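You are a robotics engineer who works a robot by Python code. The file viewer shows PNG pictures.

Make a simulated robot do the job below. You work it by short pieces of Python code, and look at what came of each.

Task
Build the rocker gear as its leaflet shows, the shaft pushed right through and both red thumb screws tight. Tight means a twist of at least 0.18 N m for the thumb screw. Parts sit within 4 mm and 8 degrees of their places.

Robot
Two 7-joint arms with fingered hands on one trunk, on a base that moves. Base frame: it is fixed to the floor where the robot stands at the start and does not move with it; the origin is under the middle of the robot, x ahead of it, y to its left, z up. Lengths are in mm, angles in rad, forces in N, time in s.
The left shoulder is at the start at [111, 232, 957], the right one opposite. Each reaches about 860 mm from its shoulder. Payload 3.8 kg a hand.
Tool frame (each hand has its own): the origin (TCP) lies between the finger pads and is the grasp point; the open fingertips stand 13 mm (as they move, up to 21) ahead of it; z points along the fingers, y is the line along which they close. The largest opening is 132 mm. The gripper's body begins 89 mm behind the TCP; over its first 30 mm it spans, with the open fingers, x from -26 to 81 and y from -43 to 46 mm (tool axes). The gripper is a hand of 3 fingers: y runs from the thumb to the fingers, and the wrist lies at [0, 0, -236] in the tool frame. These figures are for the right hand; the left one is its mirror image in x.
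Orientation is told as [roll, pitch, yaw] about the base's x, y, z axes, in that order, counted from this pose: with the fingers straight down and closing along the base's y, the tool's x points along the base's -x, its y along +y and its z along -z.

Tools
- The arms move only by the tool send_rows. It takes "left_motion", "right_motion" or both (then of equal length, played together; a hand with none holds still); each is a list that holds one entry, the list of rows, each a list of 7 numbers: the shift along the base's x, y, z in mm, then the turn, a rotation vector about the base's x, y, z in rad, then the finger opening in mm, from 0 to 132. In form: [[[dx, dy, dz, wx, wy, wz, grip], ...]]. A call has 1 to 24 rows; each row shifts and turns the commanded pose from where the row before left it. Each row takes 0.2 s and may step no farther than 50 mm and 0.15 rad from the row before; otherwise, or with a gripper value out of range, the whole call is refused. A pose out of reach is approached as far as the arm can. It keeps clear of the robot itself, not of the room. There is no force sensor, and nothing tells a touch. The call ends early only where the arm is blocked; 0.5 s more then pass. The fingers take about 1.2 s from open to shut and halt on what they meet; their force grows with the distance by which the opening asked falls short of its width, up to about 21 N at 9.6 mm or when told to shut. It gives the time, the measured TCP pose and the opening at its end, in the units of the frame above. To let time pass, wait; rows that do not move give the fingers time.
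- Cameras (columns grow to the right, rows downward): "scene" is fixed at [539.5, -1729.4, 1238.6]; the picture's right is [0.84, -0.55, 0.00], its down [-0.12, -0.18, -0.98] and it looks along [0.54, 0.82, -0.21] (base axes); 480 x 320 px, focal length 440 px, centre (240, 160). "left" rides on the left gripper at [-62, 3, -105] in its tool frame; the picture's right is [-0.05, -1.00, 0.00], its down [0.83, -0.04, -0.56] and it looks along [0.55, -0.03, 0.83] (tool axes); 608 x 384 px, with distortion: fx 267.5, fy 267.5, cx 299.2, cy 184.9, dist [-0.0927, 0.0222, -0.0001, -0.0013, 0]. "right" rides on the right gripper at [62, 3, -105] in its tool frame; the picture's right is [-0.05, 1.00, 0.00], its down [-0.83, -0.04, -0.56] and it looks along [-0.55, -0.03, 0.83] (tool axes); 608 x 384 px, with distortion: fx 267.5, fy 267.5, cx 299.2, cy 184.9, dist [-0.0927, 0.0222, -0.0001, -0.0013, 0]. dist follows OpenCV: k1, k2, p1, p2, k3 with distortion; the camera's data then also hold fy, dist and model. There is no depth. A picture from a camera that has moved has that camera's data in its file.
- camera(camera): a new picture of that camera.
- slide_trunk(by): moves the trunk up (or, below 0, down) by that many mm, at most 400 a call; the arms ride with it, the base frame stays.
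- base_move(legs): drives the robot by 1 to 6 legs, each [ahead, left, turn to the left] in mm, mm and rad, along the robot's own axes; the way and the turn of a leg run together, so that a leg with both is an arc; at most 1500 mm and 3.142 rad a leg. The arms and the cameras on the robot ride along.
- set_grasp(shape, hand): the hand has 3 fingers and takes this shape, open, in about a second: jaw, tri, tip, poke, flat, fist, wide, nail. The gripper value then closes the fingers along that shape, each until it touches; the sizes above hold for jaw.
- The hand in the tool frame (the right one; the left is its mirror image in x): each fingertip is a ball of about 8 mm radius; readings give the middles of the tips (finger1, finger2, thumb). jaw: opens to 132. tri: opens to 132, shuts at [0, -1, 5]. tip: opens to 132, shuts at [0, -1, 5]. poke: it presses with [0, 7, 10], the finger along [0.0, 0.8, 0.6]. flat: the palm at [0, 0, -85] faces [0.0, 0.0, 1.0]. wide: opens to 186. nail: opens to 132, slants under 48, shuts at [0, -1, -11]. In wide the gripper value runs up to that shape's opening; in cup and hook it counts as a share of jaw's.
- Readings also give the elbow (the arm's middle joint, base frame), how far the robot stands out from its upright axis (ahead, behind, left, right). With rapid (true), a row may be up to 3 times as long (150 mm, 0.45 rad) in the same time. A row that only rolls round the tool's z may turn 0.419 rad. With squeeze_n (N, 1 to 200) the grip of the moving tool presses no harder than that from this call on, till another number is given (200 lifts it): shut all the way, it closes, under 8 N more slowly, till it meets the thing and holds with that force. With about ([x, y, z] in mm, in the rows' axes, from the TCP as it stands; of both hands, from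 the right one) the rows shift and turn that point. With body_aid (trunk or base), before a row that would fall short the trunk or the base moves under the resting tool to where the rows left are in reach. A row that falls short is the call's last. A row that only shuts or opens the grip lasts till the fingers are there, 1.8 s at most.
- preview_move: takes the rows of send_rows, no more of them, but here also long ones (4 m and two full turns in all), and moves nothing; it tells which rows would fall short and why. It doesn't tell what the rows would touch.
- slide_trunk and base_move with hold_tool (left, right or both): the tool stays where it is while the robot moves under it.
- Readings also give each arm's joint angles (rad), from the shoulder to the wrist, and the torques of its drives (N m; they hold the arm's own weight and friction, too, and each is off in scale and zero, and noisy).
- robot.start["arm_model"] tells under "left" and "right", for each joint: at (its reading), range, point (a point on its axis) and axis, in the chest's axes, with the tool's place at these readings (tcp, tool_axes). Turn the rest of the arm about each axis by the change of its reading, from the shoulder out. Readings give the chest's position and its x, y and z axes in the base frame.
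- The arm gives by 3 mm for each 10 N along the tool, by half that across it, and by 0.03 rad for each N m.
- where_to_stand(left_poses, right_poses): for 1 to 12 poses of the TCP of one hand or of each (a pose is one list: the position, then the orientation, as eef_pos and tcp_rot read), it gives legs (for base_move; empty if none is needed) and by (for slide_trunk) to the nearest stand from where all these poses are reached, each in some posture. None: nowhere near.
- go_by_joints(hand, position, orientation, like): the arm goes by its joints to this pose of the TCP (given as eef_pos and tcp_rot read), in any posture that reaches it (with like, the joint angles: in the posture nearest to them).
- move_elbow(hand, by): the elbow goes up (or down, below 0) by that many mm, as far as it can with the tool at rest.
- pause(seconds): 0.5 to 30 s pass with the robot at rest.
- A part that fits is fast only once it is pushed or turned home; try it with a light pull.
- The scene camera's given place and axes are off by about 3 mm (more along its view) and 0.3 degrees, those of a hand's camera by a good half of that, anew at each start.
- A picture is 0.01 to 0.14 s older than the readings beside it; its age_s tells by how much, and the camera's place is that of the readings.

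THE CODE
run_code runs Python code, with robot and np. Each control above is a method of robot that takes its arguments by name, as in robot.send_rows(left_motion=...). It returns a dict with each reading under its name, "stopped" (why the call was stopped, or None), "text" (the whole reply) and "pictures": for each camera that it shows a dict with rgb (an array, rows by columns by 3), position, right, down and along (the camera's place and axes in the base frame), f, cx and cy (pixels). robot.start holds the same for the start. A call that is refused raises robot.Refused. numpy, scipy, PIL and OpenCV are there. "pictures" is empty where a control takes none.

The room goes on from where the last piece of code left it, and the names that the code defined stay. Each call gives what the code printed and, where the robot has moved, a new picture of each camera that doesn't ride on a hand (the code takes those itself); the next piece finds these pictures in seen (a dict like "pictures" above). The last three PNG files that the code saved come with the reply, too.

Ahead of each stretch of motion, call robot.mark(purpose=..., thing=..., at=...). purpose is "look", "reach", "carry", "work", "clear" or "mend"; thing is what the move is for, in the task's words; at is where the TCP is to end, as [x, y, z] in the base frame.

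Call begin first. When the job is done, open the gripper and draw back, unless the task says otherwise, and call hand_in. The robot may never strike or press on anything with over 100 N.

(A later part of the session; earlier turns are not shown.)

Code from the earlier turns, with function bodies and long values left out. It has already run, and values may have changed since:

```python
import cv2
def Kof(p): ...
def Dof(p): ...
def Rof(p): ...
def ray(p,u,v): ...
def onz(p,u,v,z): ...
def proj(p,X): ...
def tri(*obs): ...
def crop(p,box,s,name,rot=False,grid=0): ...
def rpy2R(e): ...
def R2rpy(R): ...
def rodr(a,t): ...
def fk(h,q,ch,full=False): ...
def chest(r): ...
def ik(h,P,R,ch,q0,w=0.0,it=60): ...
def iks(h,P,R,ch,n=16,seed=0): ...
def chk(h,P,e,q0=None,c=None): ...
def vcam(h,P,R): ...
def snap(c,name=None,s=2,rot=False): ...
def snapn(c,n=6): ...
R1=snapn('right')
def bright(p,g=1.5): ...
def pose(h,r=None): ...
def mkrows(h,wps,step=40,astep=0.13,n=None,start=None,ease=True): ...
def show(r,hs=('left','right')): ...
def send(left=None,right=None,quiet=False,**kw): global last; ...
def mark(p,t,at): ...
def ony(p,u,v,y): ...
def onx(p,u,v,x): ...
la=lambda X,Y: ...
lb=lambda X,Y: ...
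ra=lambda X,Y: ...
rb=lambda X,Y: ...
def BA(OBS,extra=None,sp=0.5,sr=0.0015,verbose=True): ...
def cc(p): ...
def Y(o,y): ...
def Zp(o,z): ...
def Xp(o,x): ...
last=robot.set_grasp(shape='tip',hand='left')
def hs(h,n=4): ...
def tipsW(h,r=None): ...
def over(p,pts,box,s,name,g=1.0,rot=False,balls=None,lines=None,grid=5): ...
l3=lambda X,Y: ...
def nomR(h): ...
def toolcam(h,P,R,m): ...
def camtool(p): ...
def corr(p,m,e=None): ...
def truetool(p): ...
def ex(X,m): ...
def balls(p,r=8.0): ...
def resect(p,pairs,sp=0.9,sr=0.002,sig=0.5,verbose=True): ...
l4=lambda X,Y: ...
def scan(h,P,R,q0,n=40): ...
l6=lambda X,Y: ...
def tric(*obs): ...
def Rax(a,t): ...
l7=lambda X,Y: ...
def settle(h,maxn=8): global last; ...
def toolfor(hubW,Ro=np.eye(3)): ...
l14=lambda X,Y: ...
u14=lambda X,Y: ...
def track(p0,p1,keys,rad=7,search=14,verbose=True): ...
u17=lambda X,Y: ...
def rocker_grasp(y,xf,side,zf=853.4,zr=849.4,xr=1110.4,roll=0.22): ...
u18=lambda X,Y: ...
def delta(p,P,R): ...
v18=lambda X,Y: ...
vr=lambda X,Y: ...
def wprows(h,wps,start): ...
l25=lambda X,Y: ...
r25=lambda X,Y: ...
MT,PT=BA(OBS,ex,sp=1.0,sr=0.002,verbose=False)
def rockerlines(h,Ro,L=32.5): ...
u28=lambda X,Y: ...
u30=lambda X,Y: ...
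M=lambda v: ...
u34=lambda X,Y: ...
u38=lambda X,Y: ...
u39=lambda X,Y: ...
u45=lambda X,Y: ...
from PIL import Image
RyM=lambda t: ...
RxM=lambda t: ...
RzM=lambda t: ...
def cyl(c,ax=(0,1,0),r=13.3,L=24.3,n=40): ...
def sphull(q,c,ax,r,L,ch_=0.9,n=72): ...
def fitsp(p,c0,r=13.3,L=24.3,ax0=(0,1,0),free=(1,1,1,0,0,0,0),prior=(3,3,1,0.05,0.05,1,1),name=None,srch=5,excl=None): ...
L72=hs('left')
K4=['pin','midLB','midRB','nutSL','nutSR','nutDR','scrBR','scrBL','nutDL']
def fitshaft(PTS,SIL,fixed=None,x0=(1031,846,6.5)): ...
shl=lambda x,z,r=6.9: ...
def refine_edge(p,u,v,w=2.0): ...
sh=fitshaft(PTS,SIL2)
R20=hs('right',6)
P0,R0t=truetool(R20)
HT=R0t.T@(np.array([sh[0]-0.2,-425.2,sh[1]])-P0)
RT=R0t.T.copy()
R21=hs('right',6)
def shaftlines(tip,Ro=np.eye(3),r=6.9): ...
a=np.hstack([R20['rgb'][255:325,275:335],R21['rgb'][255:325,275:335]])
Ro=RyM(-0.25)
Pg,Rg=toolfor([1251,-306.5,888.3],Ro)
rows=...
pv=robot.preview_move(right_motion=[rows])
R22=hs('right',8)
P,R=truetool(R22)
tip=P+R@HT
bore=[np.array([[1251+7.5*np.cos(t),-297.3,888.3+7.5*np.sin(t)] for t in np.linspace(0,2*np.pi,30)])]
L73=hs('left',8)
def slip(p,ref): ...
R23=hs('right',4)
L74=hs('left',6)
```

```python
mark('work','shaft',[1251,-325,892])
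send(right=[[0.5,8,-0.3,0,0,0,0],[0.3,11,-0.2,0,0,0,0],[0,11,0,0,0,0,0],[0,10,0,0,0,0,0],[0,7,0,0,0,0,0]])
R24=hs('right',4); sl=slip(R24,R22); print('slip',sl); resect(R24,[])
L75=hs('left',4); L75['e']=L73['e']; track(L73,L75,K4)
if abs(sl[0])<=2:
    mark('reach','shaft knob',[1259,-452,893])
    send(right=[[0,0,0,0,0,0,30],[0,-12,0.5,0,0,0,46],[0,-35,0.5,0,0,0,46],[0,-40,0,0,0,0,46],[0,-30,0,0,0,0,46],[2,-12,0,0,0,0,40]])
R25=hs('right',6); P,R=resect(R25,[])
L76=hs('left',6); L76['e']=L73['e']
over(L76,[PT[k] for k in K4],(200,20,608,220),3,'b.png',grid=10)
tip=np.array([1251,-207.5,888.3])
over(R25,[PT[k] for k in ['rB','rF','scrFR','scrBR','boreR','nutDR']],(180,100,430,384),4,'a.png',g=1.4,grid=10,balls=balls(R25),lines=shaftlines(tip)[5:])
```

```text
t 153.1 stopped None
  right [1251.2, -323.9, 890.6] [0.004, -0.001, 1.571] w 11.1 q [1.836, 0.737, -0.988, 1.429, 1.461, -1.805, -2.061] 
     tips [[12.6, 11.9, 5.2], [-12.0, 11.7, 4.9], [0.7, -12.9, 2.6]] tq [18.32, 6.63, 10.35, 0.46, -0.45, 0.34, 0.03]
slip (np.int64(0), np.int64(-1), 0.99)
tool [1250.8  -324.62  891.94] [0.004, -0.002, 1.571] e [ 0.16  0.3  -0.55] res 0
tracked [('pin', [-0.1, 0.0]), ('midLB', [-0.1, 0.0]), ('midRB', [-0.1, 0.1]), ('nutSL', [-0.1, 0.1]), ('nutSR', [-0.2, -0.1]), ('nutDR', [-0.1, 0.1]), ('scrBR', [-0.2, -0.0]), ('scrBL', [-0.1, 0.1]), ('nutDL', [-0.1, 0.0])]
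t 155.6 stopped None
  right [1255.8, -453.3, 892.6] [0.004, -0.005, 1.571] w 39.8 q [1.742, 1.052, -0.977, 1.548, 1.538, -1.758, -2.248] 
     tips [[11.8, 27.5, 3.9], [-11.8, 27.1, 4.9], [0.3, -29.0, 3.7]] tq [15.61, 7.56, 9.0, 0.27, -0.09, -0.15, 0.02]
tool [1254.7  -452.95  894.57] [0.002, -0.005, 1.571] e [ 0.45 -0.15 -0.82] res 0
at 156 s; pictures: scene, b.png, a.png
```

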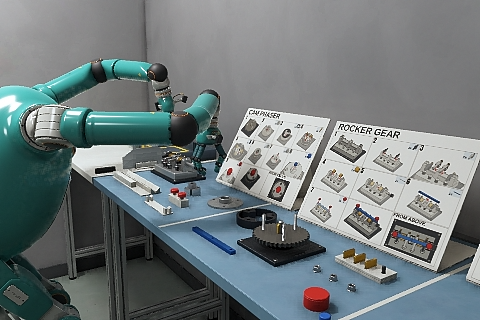

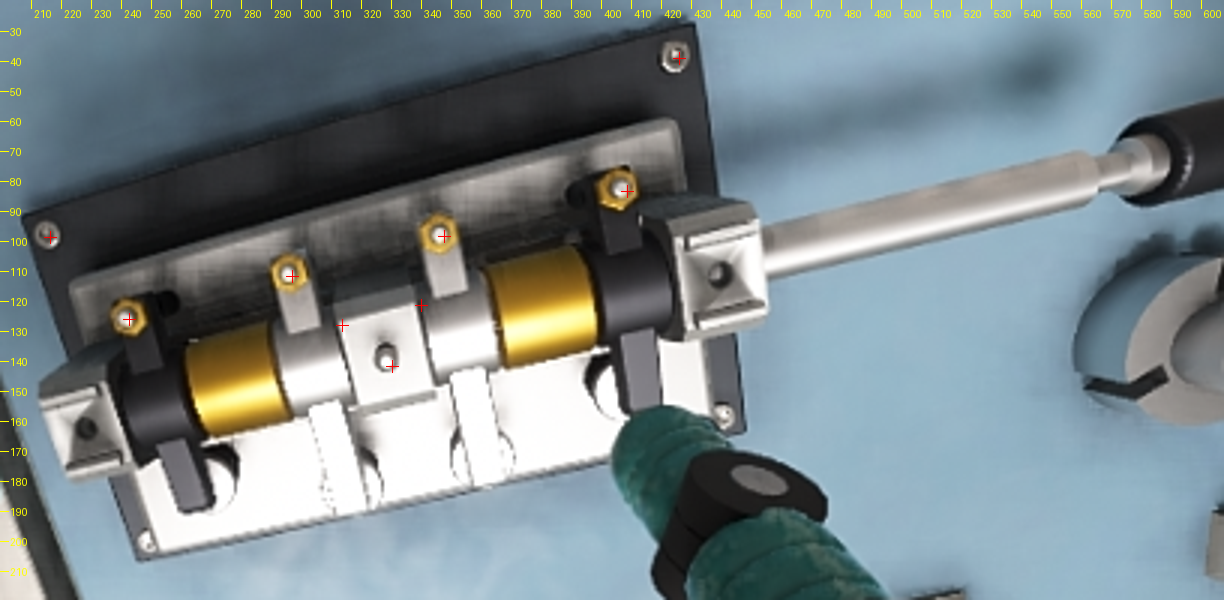

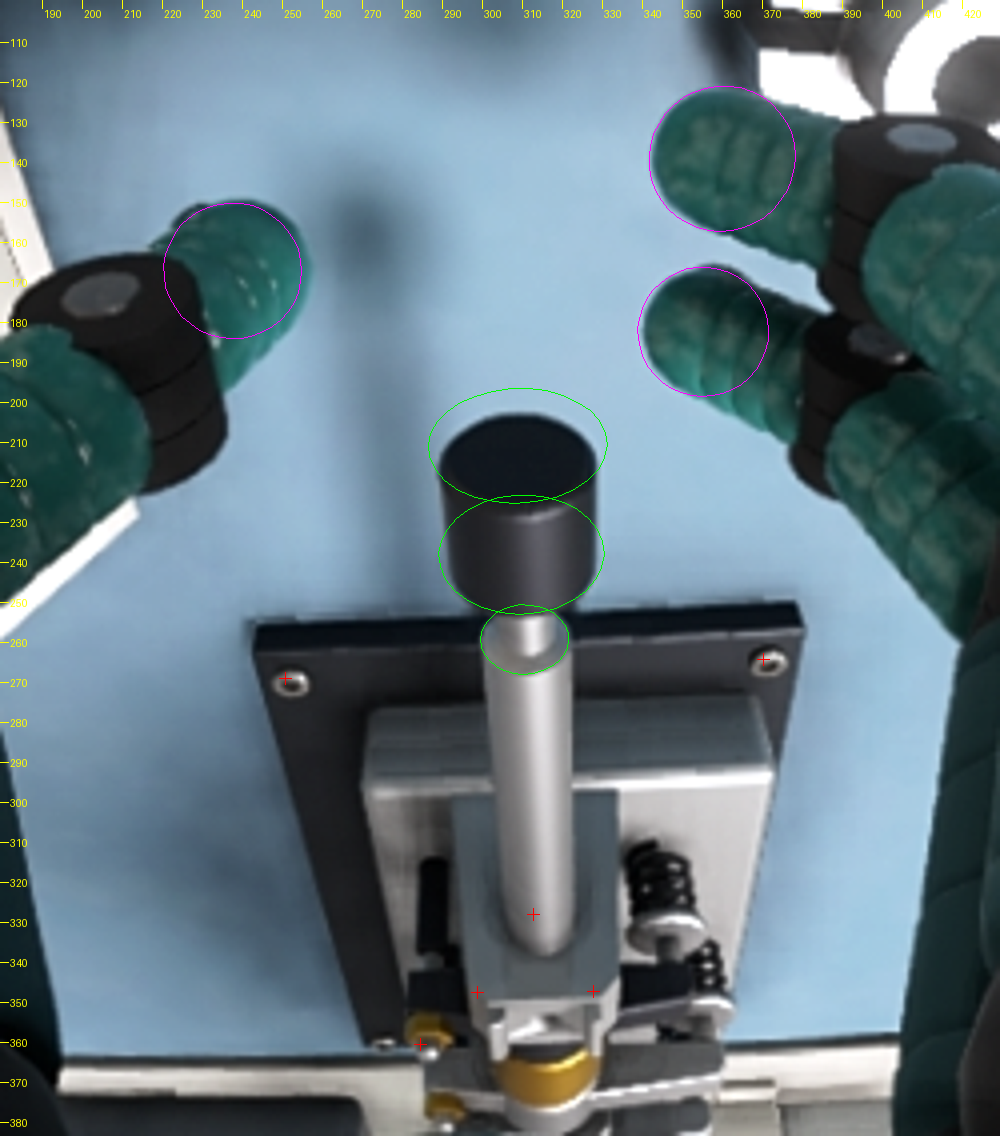

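```python
P,R=resect(R25,[(PT['scrBR'],(253,271)),(PT['scrFR'],(372,265.5)),(PT['nutDR'],(287.2,363.5))])
ke=Zp((R25,309.8,216),887.8); print('knob end',ke)
resect(L76,track(L73,L76,K4)); kf=Zp((L76,200+1146/3,20+163/3),887.8); print('knob face',kf,'shoulder',Zp((L76,200+1085/3,20+177/3),887.8))
yface=-296.8; KL=kf[1]-ke[1]; print('knob length',KL)
Ph=np.array([1251+8.3,yface-KL-20,887.8+5.2]); print('home TCP',Ph)
mark('work','shaft',Ph.round().tolist())
d=Ph-P
send(right=[[d[0]*0.6,3,d[2]*0.6,0,0,0,12],[d[0]*0.4,3,d[2]*0.4,0,0,0,0],[0,5,0,0,0,0,0],[0,7,0,0,0,0,0]]+[[0,(d[1]-18-6)/7,0,0,0,0,0]]*7)
R26=hs('right',6); P,R=resect(R26,[])
L77=hs('left',6); L77['e']=L73['e']; resect(L77,track(L76,L77,K4))
over(L77,[PT[k] for k in K4],(190,20,540,220),3.5,'b.png',grid=10)
over(R26,[PT[k] for k in ['rB','rF','scrFR','scrBR','boreR','nutDR']],(180,100,430,384),4,'a.png',g=1.4,grid=10,balls=balls(R26))
```

```text
tool [1255.78 -453.42  893.65] [0.003, -0.003, 1.569] e [ 1.53 -0.62 -1.74] res 0.8100390550248449
knob end [1251.99 -420.5   887.8 ]
tracked [('pin', [-1.6, -1.3]), ('midLB', [-1.5, -1.2]), ('midRB', [-1.4, -1.0]), ('nutSL', [-1.4, -1.1]), ('nutSR', [-1.6, -1.5]), ('nutDR', [-1.5, -1.3]), ('scrBR', [-1.2, -1.0]), ('scrBL', [-1.1, -0.9]), ('nutDL', [-1.3, -1.3])]
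tool [1251.8  -190.67  985.07] [0.118, -0.255, -0.337] e [0.41 0.29 0.35] res 0.2847859578360783
knob face [1252.15 -398.48  887.8 ] shoulder [1252.26 -384.12  887.8 ]
knob length 22.0217571620974
home TCP [1259.3  -338.82  893.  ]
t 158.3 stopped None
  right [1256.6, -345.9, 890.9] [0.002, 0.0, 1.569] w 0.1 q [1.848, 0.796, -1.038, 1.433, 1.503, -1.763, -2.098] 
     tips [[11.5, 3.5, 4.7], [-11.6, 1.6, 3.5], [0.2, -0.6, 2.0]] tq [16.77, 5.32, 9.34, 0.46, 0.0, 0.14, -0.06]
tool [1256.95 -346.43  892.21] [0.003, -0.002, 1.569] e [-0.14  0.22 -0.54] res 0
tracked [('pin', [-1.4, -1.2]), ('midLB', [-1.3, -1.1]), ('midRB', [-1.4, -0.9]), ('nutSL', [-1.3, -0.9]), ('nutSR', [-1.4, -1.1]), ('nutDR', [-1.4, -1.2]), ('scrBR', [-1.1, -1.0]), ('scrBL', [-1.0, -0.9]), ('nutDL', [-1.3, -1.1])]
tool [1251.84 -190.79  985.08] [0.119, -0.255, -0.337] e [0.54 0.33 0.36] res 0.18336025273066525
at 160 s; pictures: scene, b.png, a.png
```

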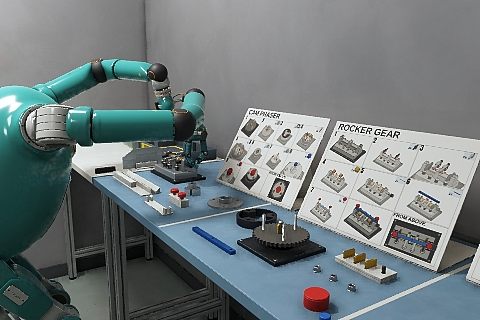

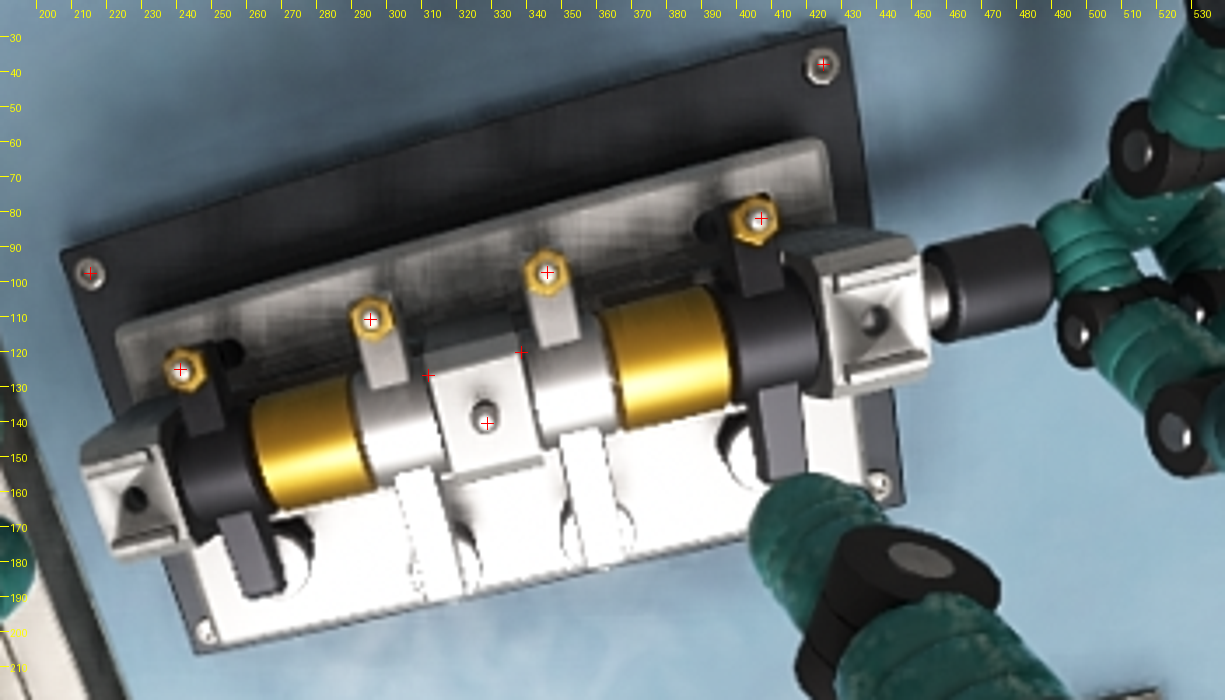

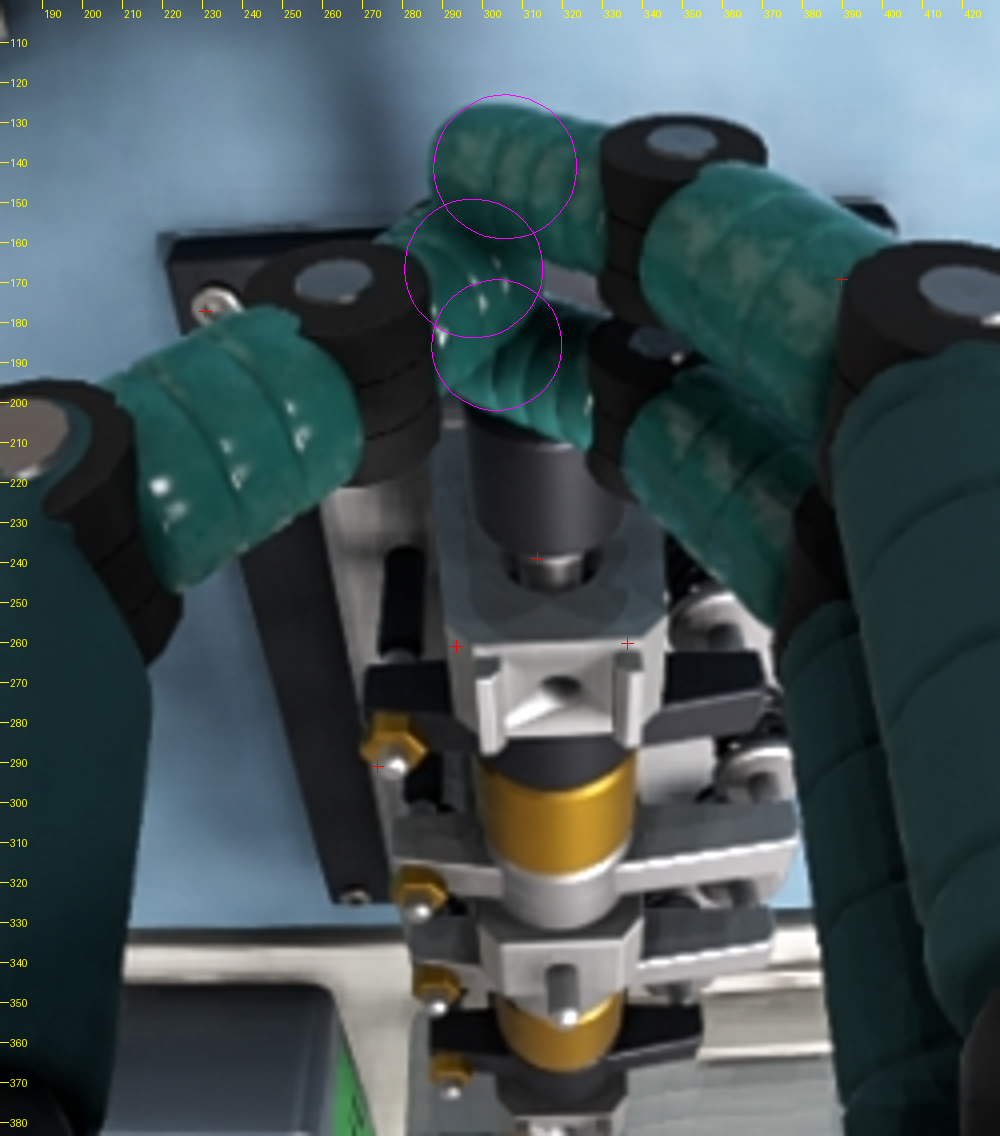

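```python
kf=Zp((L77,190+942/3.5,20+291/3.5),888); print('knob face',kf,'ped face',Zp((L77,190+925/3.5,20+310/3.5),903.6))
gap=-296.6-kf[1]; print(gap)
send(right=[[-1,gap*0.55,0,0,0,0,0],[-0.5,gap*0.45,0,0,0,0,0],[0,2.5,0,0,0,0,0]])
L78=hs('left',8); L78['e']=L77['e']; resect(L78,track(L77,L78,K4))
R27=hs('right',6); resect(R27,[])
over(L78,[PT[k] for k in K4],(190,20,540,220),3.5,'b.png',grid=10)
over(R27,None,(250,170,380,320),7,'a.png',g=1.6,grid=10)
```

```text
knob face [1252.01 -307.25  888.  ] ped face [1251.17 -296.55  903.6 ]
10.654168250363227
t 163.0 stopped None
  right [1257.7, -335.7, 889.7] [0.002, 0.0, 1.569] w 0.1 q [1.855, 0.768, -1.042, 1.417, 1.494, -1.763, -2.086] 
     tips [[11.5, 3.5, 4.7], [-11.6, 1.6, 3.5], [0.2, -0.6, 2.0]] tq [17.12, 2.12, 9.25, 1.03, 0.6, 1.1, 0.0]
tracked [('pin', [-1.1, -0.8]), ('midLB', [-0.9, -0.7]), ('midRB', [-1.2, -0.6]), ('nutSL', [-0.9, -0.5]), ('nutSR', [-1.1, -0.4]), ('nutDR', [-1.7, -0.6]), ('scrBR', [-1.4, -0.1]), ('scrBL', [-0.3, -0.1]), ('nutDL', [-0.5, -0.4])]
tool [1251.76 -191.36  984.71] [0.119, -0.255, -0.337] e [ 0.02 -0.29  1.37] res 0.16876597968638407
tool [1256.61 -335.4   890.53] [0.003, -0.001, 1.569] e [ 0.45 -0.12 -0.34] res 0
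at 165 s; pictures: scene, b.png, a.png
```

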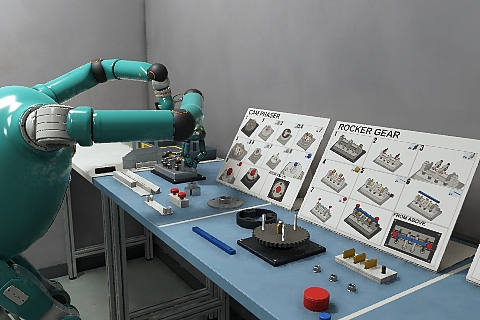

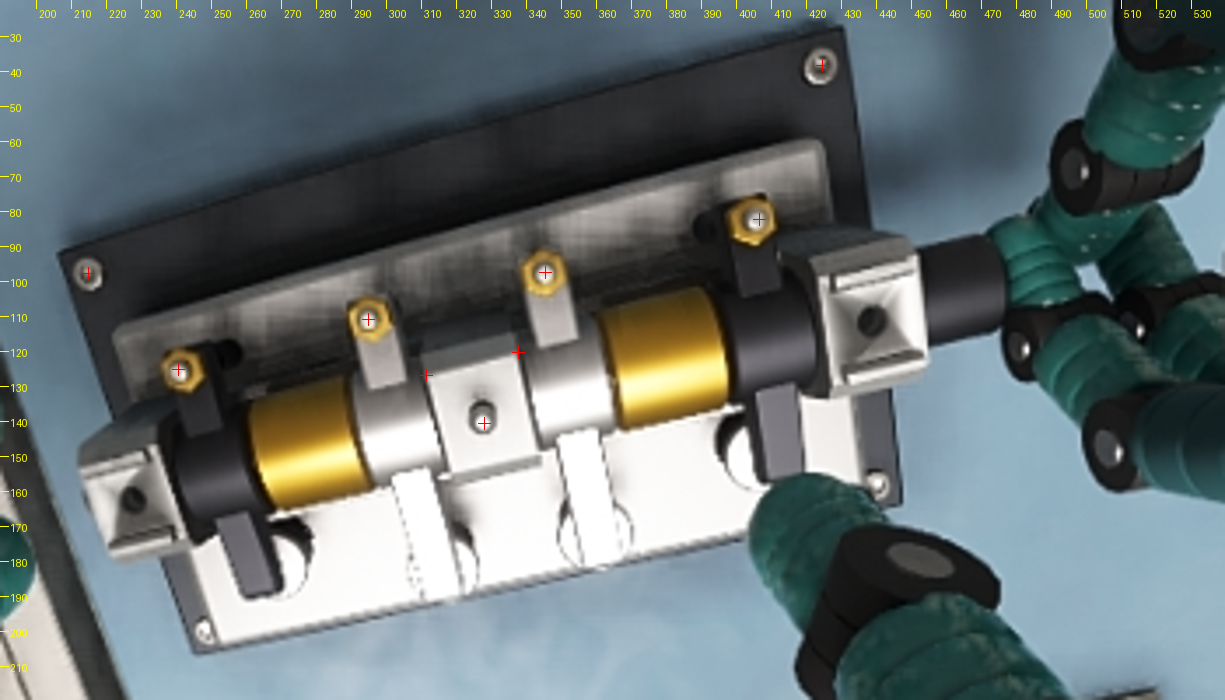

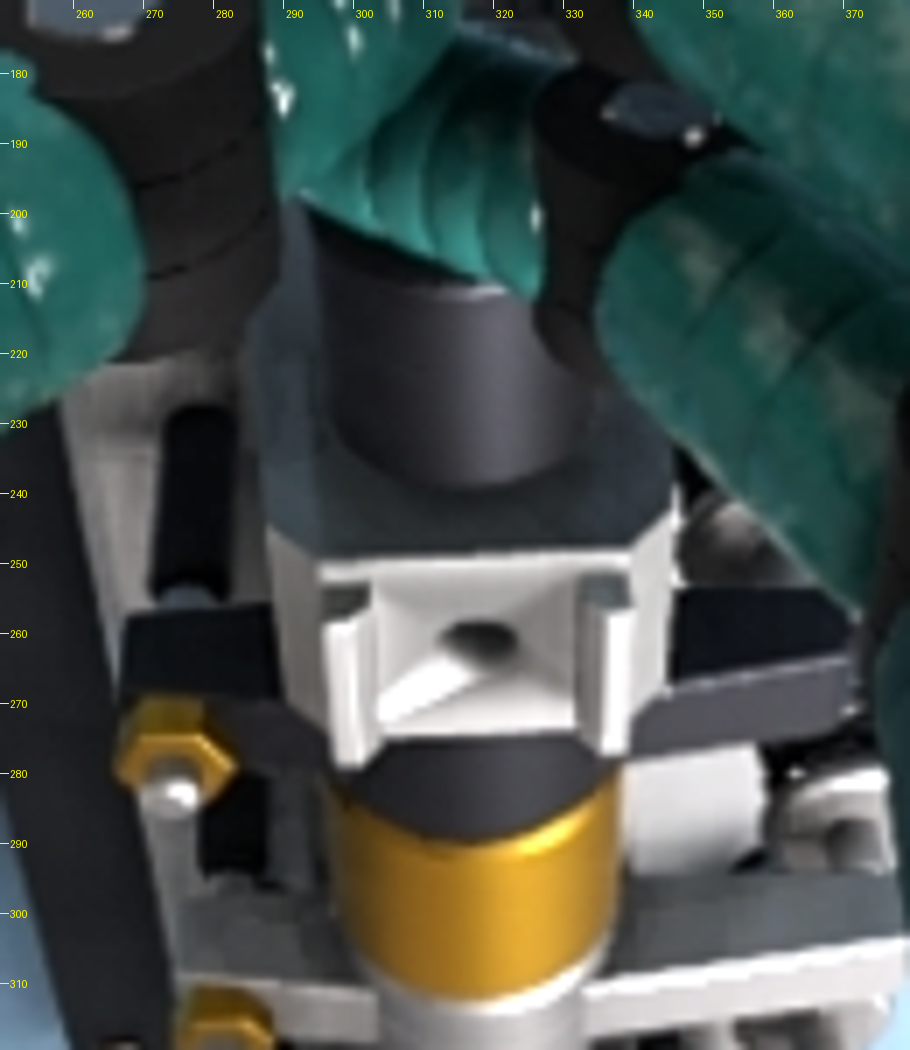

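```python
PT['rB']=np.array([1262.0,-296.7,903.6]); PT['rF']=np.array([1239.9,-296.7,903.6])
prs=[(PT['nutDR'],(250+180/7,170+795/7)),(PT['rB'],(250+318/7,170+562/7)),(PT['rF'],(250+622/7,170+548/7))]
resect(R27,prs); print(np.round(proj(cc(R27),np.array([a for a,b in prs]))-[b for a,b in prs],1))
print('knob top edge',Zp((R27,316.5,239.2),899.2),'rear edge',Zp((R27,316,211.5),899.2),'ped top edge',Zp((R27,317,249.2),903.6))
t=np.linspace(0,2*np.pi,40)
ring=lambda y,r:np.c_[1251+r*np.cos(t),np.full(40,y),888.2+r*np.sin(t)]
over(R27,None,(270,185,365,290),10,'a.png',g=1.9,grid=10,lines=[ring(-296.7,11),ring(-317.5,11)])
over(L78,None,(195,125,275,200),12,'b.png',g=1.3,grid=10,lines=[ring(-113,6.9),ring(-104,3.6)])
```

```text
tool [1257.86 -336.12  891.1 ] [0.004, -0.001, 1.567] e [ 1.7  -0.85  0.23] res 1.6458845200119754
[[-1.6 -0.7]
 [ 0.3  0.2]
 [ 0.9  0.4]]
knob top edge [1251.28 -299.59  899.2 ] rear edge [1251.22 -317.82  899.2 ] ped top edge [1251.3  -297.01  903.6 ]
at 165 s; pictures: a.png, b.png
```

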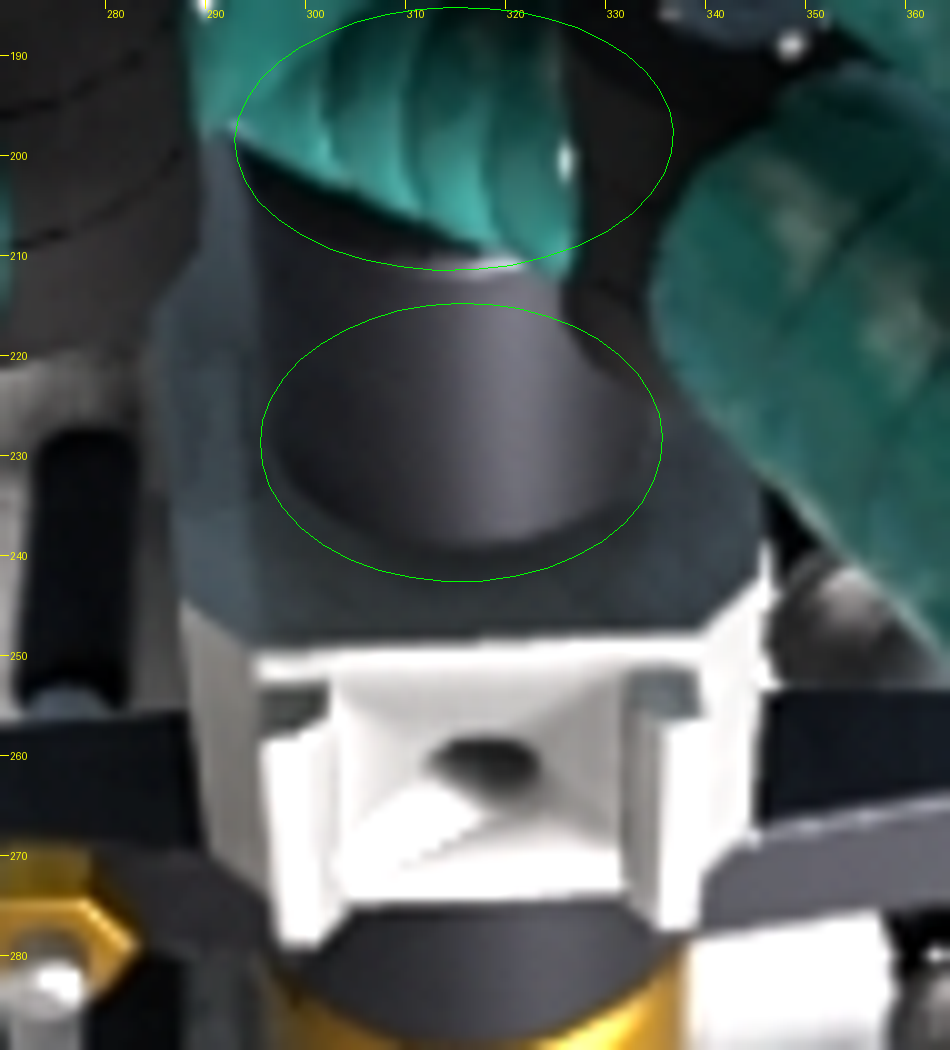

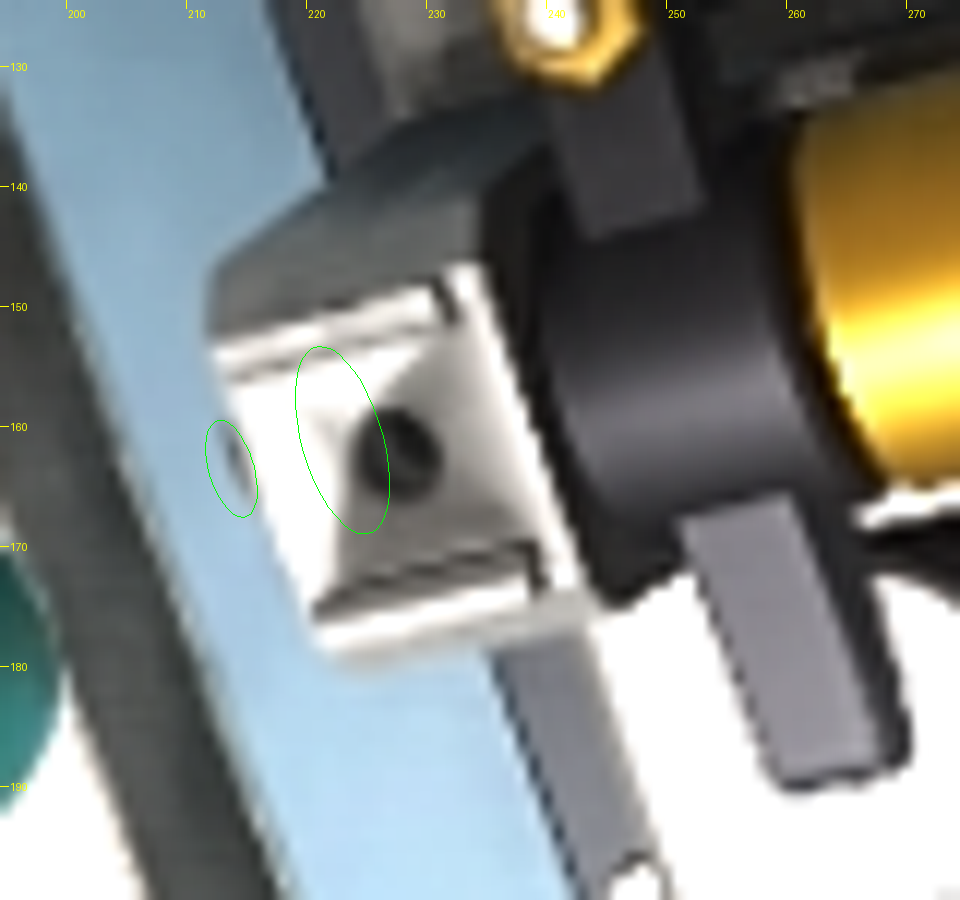

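```python
Sx=snapn('scene',12)
crop(Sx,(180,215,250,262),16,'a.png',grid=5)
crop(Sx,(275,115,480,275),6,'b.png')
for n in ['R0','R1','L1']:
    p=globals()[n]; print(n,type(p),p['position'] if isinstance(p,dict) else '')
Image.fromarray(R1['rgb']).resize((1216,768),Image.LANCZOS).save('c.png')
```

```text
R0 <class 'numpy.ndarray'> 
R1 <class 'dict'> [1082.9 -981.2 1117.9]
L1 <class 'dict'> [1177.1 -170.1 1270.3]
at 169 s; pictures: a.png, b.png, c.png
```

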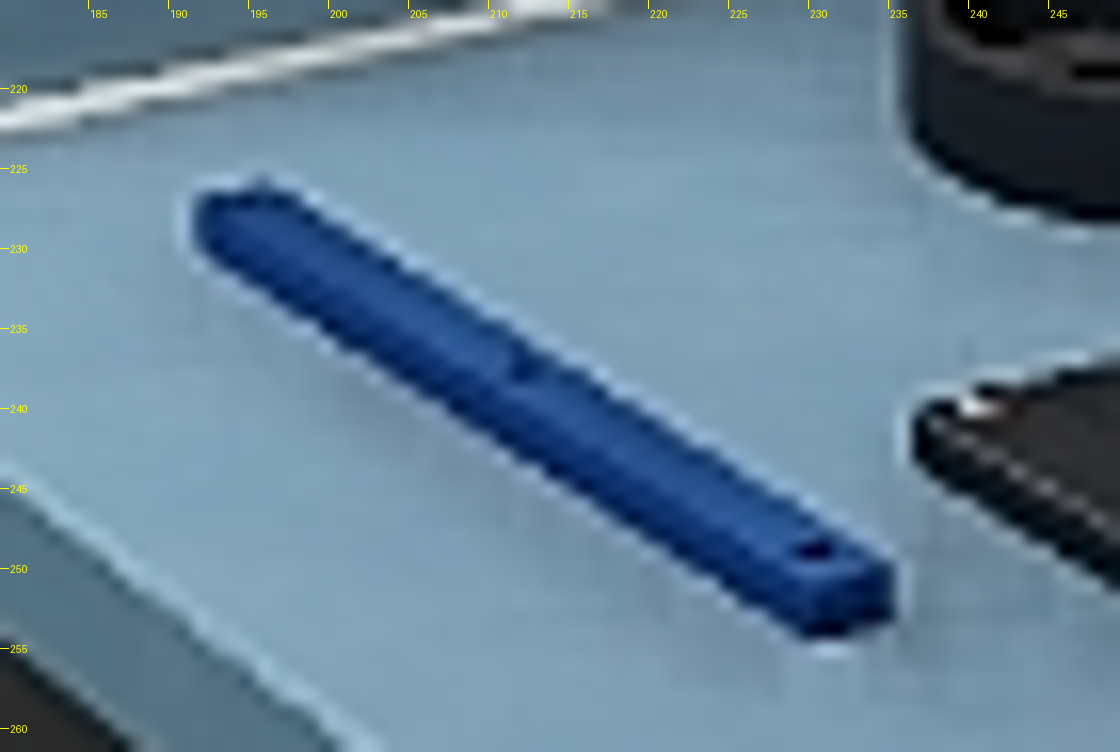

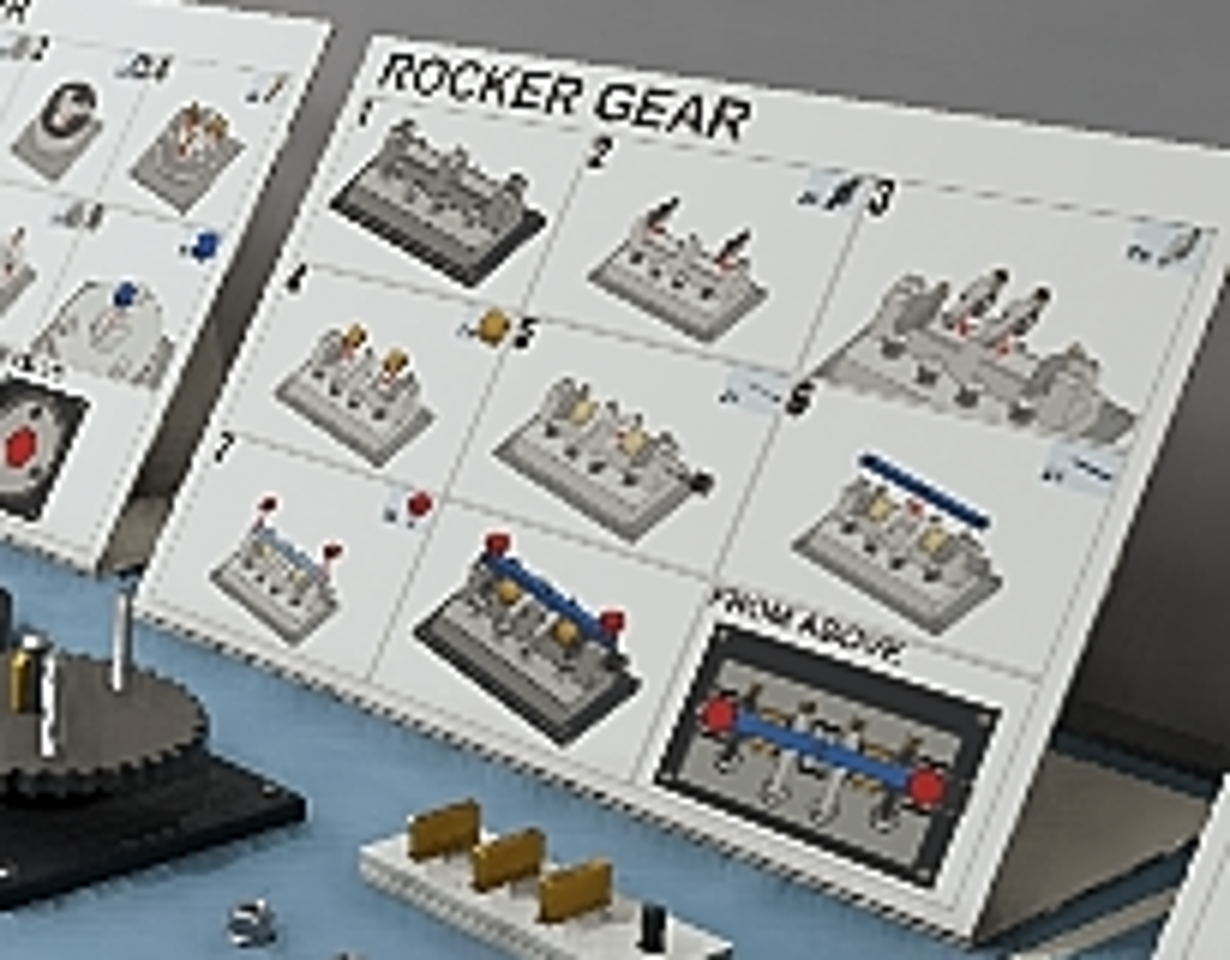

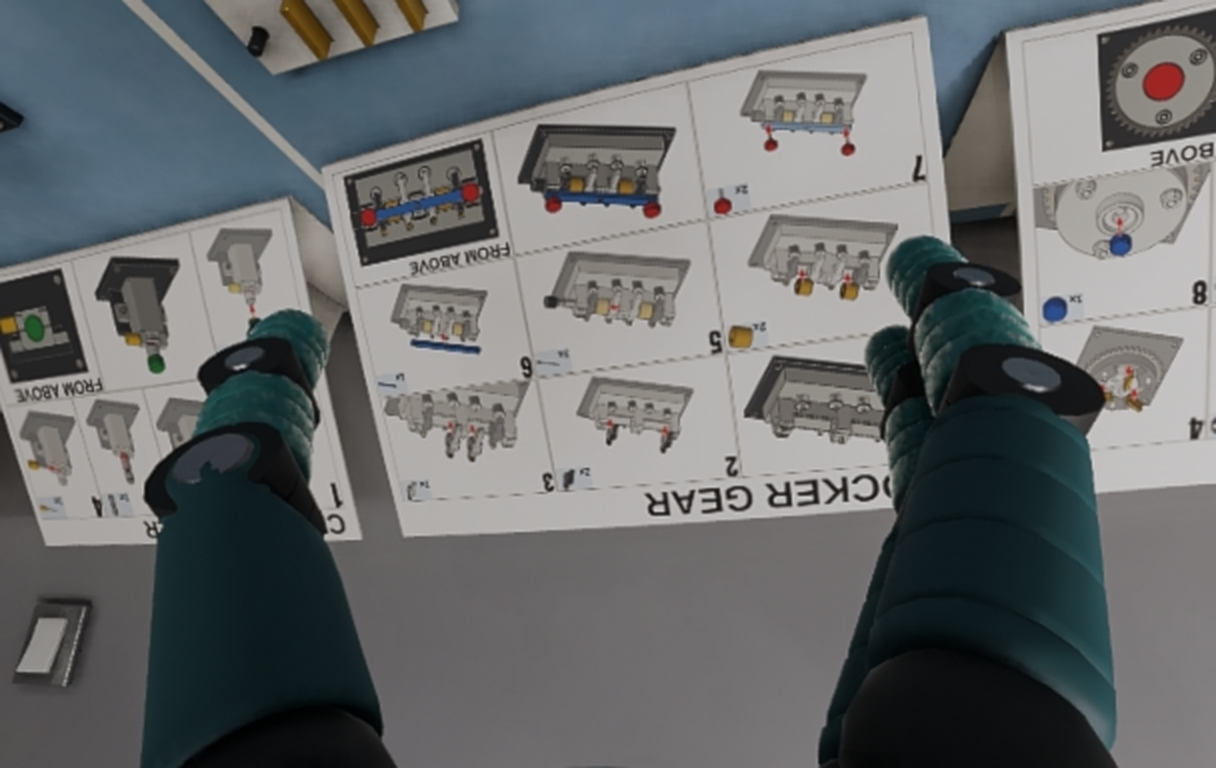

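```python
for nme,uv in {'c':(212.3,237.4),'R':(230.5,248.8),'L':(196,227.2)}.items(): print(nme,onz(Sx,*uv,829))
for nme,uv,z in (('scrL',(174.2,188.8),860.6),('scrR',(181.5,192.8),860.6),('plFR',(174.3,180.9),831.4),('sD',(163.7,206.8),848)): print(nme,onz(Sx,*uv,z))
qR=np.array(last['right_joint angles']); ch=chest(last)
print(robot.start['arm_model']['right']['joints'] if 'joints' in robot.start['arm_model']['right'] else robot.start['arm_model']['right'].keys())
for yawf in (np.pi/2,-np.pi/2):
    q=qR
    for s in np.linspace(0,1,7):
        P_=np.array([1257,-360,900])*(1-s)+np.array([1035,-850,900])*s+np.array([60,0,60])*np.sin(np.pi*s)
        q=chk('right',P_.round(),[0,0,np.pi/2+(yawf-np.pi/2)*s],q)
    q=chk('right',(1035,-850,820),[0,0,yawf],q)
    for s in np.linspace(0,1,5)[1:]:
        P_=np.array([1251,-205,930])*(s)+np.array([1035,-850,930])*(1-s)
        q=chk('right',P_.round(),[0,0,yawf],q)
    print()
```

```text
c [1035.17 -851.76  829.  ]
R [1036.1  -933.62  829.  ]
L [1034.19 -768.73  829.  ]
scrL [1094.71 -508.91  860.6 ]
scrR [1094.4  -561.43  860.6 ]
plFR [1182.02 -320.08  831.4 ]
sD [1009.67 -621.2   848.  ]
dict_keys(['at', 'range', 'point', 'axis', 'slides', 'tcp', 'tool_axes'])
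right [1257. -360.  900.] [ 2.08  0.91 -1.41  1.46  1.75 -1.54 -2.12] err 0.0 margin 0.47 [1075.65 -597.8  1140.08]
right [1250. -442.  930.] [ 2.08  1.13 -1.4   1.55  1.79 -1.58 -2.24] err 0.0 margin 0.42 [1043.14 -657.76 1155.89]
right [1235. -523.  952.] [ 2.07  1.33 -1.37  1.61  1.81 -1.63 -2.37] err 0.0 margin 0.38 [1001.45 -708.2  1163.61]
right [1206. -605.  960.] [ 1.99  1.54 -1.31  1.67  1.82 -1.66 -2.52] err 0.0 margin 0.35 [ 948.15 -752.75 1162.62]
right [1161. -687.  952.] [ 1.76  1.77 -1.13  1.74  1.82 -1.64 -2.7 ] err 0.0 margin 0.30 [ 880.73 -787.25 1159.08]
right [1102. -768.  930.] [ 1.65  2.02 -1.22  1.78  1.89 -1.49 -2.95] err 0.0 margin 0.06 [ 804.75 -798.07 1180.33]
right [1035. -850.  900.] [ 2.01  2.21 -1.71  1.73  1.82 -1.44 -3.  ] err 61.8 margin 0.00 [ 741.45 -801.65 1167.2 ]
right [1035 -850  820] [ 1.8   2.14 -1.8   1.75  1.85 -1.14 -3.  ] err 63.5 margin 0.00 [ 763.71 -801.79 1172.71]
right [1089. -689.  930.] [ 1.61  2.   -1.1   2.01  1.89 -1.49 -2.68] err 0.0 margin 0.32 [ 810.52 -797.08 1181.26]
right [1143. -528.  930.] [ 1.97  1.54 -1.3   2.03  1.82 -1.57 -2.19] err 0.0 margin 0.44 [ 947.33 -754.11 1159.78]
right [1197. -366.  930.] [ 2.14  1.04 -1.4   1.73  1.81 -1.55 -1.96] err 0.0 margin 0.45 [1056.37 -629.96 1164.82]
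right [1251. -205.  930.] [ 2.2   0.49 -1.39  1.1   1.77 -1.61 -2.04] err 0.0 margin 0.40 [1091.32 -457.3  1148.98]

right [1257. -360.  900.] [ 2.08  0.91 -1.41  1.46  1.75 -1.54 -2.12] err 0.0 margin 0.47 [1075.65 -597.8  1140.08]
right [1250. -442.  930.] [ 2.1   1.13 -1.43  1.55  1.8  -1.57 -1.72] err 0.0 margin 0.44 [1042.42 -657.22 1159.89]
right [1235. -523.  952.] [ 2.1   1.33 -1.43  1.61  1.83 -1.61 -1.33] err 0.0 margin 0.40 [1000.17 -707.29 1169.73]
right [1206. -605.  960.] [ 2.05  1.55 -1.39  1.67  1.83 -1.64 -0.96] err 0.0 margin 0.37 [ 946.8  -751.71 1168.98]
right [1161. -687.  952.] [ 1.85  1.78 -1.24  1.74  1.83 -1.63 -0.61] err 0.0 margin 0.38 [ 879.97 -786.35 1163.61]
right [1102. -768.  930.] [ 1.43  2.03 -1.03  1.77  1.92 -1.47 -0.34] err 0.0 margin 0.53 [ 804.87 -795.66 1186.58]
right [1035. -850.  900.] [ 1.52  2.22 -1.37  1.73  1.97 -1.3  -0.11] err 0.0 margin 0.35 [ 749.81 -789.86 1203.49]
right [1035 -850  820] [ 1.33  2.14 -1.42  1.75  1.97 -1.04 -0.11] err 0.0 margin 0.43 [ 776.61 -793.7  1196.06]
right [1089. -689.  930.] [ 1.33  2.02 -0.84  2.    1.92 -1.46  0.45] err 0.0 margin 0.51 [ 809.87 -794.16 1188.66]
right [1143. -528.  930.] [ 2.    1.55 -1.34  2.03  1.83 -1.55  0.95] err 0.0 margin 0.45 [ 946.48 -753.49 1163.85]
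right [1197. -366.  930.] [ 2.15  1.04 -1.43  1.73  1.82 -1.54  1.17] err 0.0 margin 0.47 [1055.45 -629.49 1168.92]
right [1251. -205.  930.] [ 2.21  0.49 -1.41  1.1   1.78 -1.6   1.1 ] err 0.0 margin 0.41 [1090.75 -457.15 1151.87]
at 169 s; pictures: none, as the robot has not moved
```

```python
for nme,uv,z in (('plate corner',(236.5,241),828),('plate front',(283,260),828),('wheel left',(254,234),850),('ring left',(236,220),835),('pin top',(265.5,212),890)): print(nme,onz(Sx,*uv,z))
Yw=lambda a:rpy2R([0,0,a])
P,R=truetool(R27)
rows=mkrows('right',[(P+[0,-14,4],R,6,12),((1245,-400,935),Yw(1.2),25,30),((1200,-560,960),Yw(0.25),60),((1120,-730,945),Yw(-0.75),95),((1050,-825,915),Yw(-1.45),120),((1043,-842,900),Yw(-np.pi/2),132,20)],start=(P,R),astep=0.146)
print(len(rows))
pv=robot.preview_move(right_motion=[rows[:24]]); print(pv['text'][:700])
```

```text
plate corner [1073.54 -900.87  828.  ]
plate front [ 1100.52 -1043.9    828.  ]
wheel left [1102.23 -932.46  850.  ]
ring left [1140.99 -793.94  835.  ]
pin top [1149.47 -913.29  890.  ]
25
every row is in reach
right fingertips at the last pose, as now bent (base frame): [[1046.0, -820.0, 901.0], [1046.0, -844.0, 901.0], [1042.0, -832.0, 903.0]]
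at 171 s; pictures: scene
```

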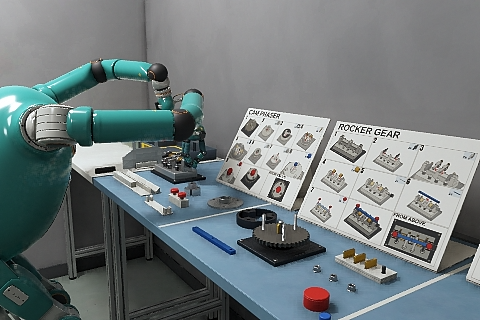

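```python
rows=mkrows('right',[(P+[0,-14,4],RzM(-0.06)@R,6,16),((1245,-400,935),Yw(1.2),25,36),((1200,-560,960),Yw(0.25),60),((1120,-730,945),Yw(-0.75),95),((1050,-825,915),Yw(-1.45),120),((1043,-842,900),Yw(-np.pi/2),132,24)],start=(P,R),astep=0.148)
print(len(rows),max(np.linalg.norm(r[3:6]) for r in rows))
mark('reach','blue bar',[1043,-842,900])
send(right=rows)
R28=hs('right',8); resect(R28,[])
Image.fromarray(bright(R28,1.2)['rgb']).resize((1216,768),Image.LANCZOS).save('a.png')
L79=hs('left',6); L79['e']=L78['e']
over(L79,[PT[k] for k in K4],(190,20,540,220),3.5,'b.png',grid=10)
```

```text
23 0.1468660160125281
t 176.0 stopped None
  right [1039.9, -839.0, 902.0] [-0.005, 0.002, -1.565] w 131.8 q [1.351, 2.229, -1.218, 1.754, 2.028, -1.278, -0.105] 
     tips [[11.9, 74.6, 5.7], [-11.9, 73.8, 4.6], [-0.1, -75.0, 3.8]] tq [2.77, 14.1, 8.5, -1.79, -0.08, 0.08, 0.02]
tool [1039.94 -839.58  902.45] [-0.005, 0.003, -1.566] e [-0.02  0.24 -0.19] res 0
at 176 s; pictures: scene, a.png, b.png
```

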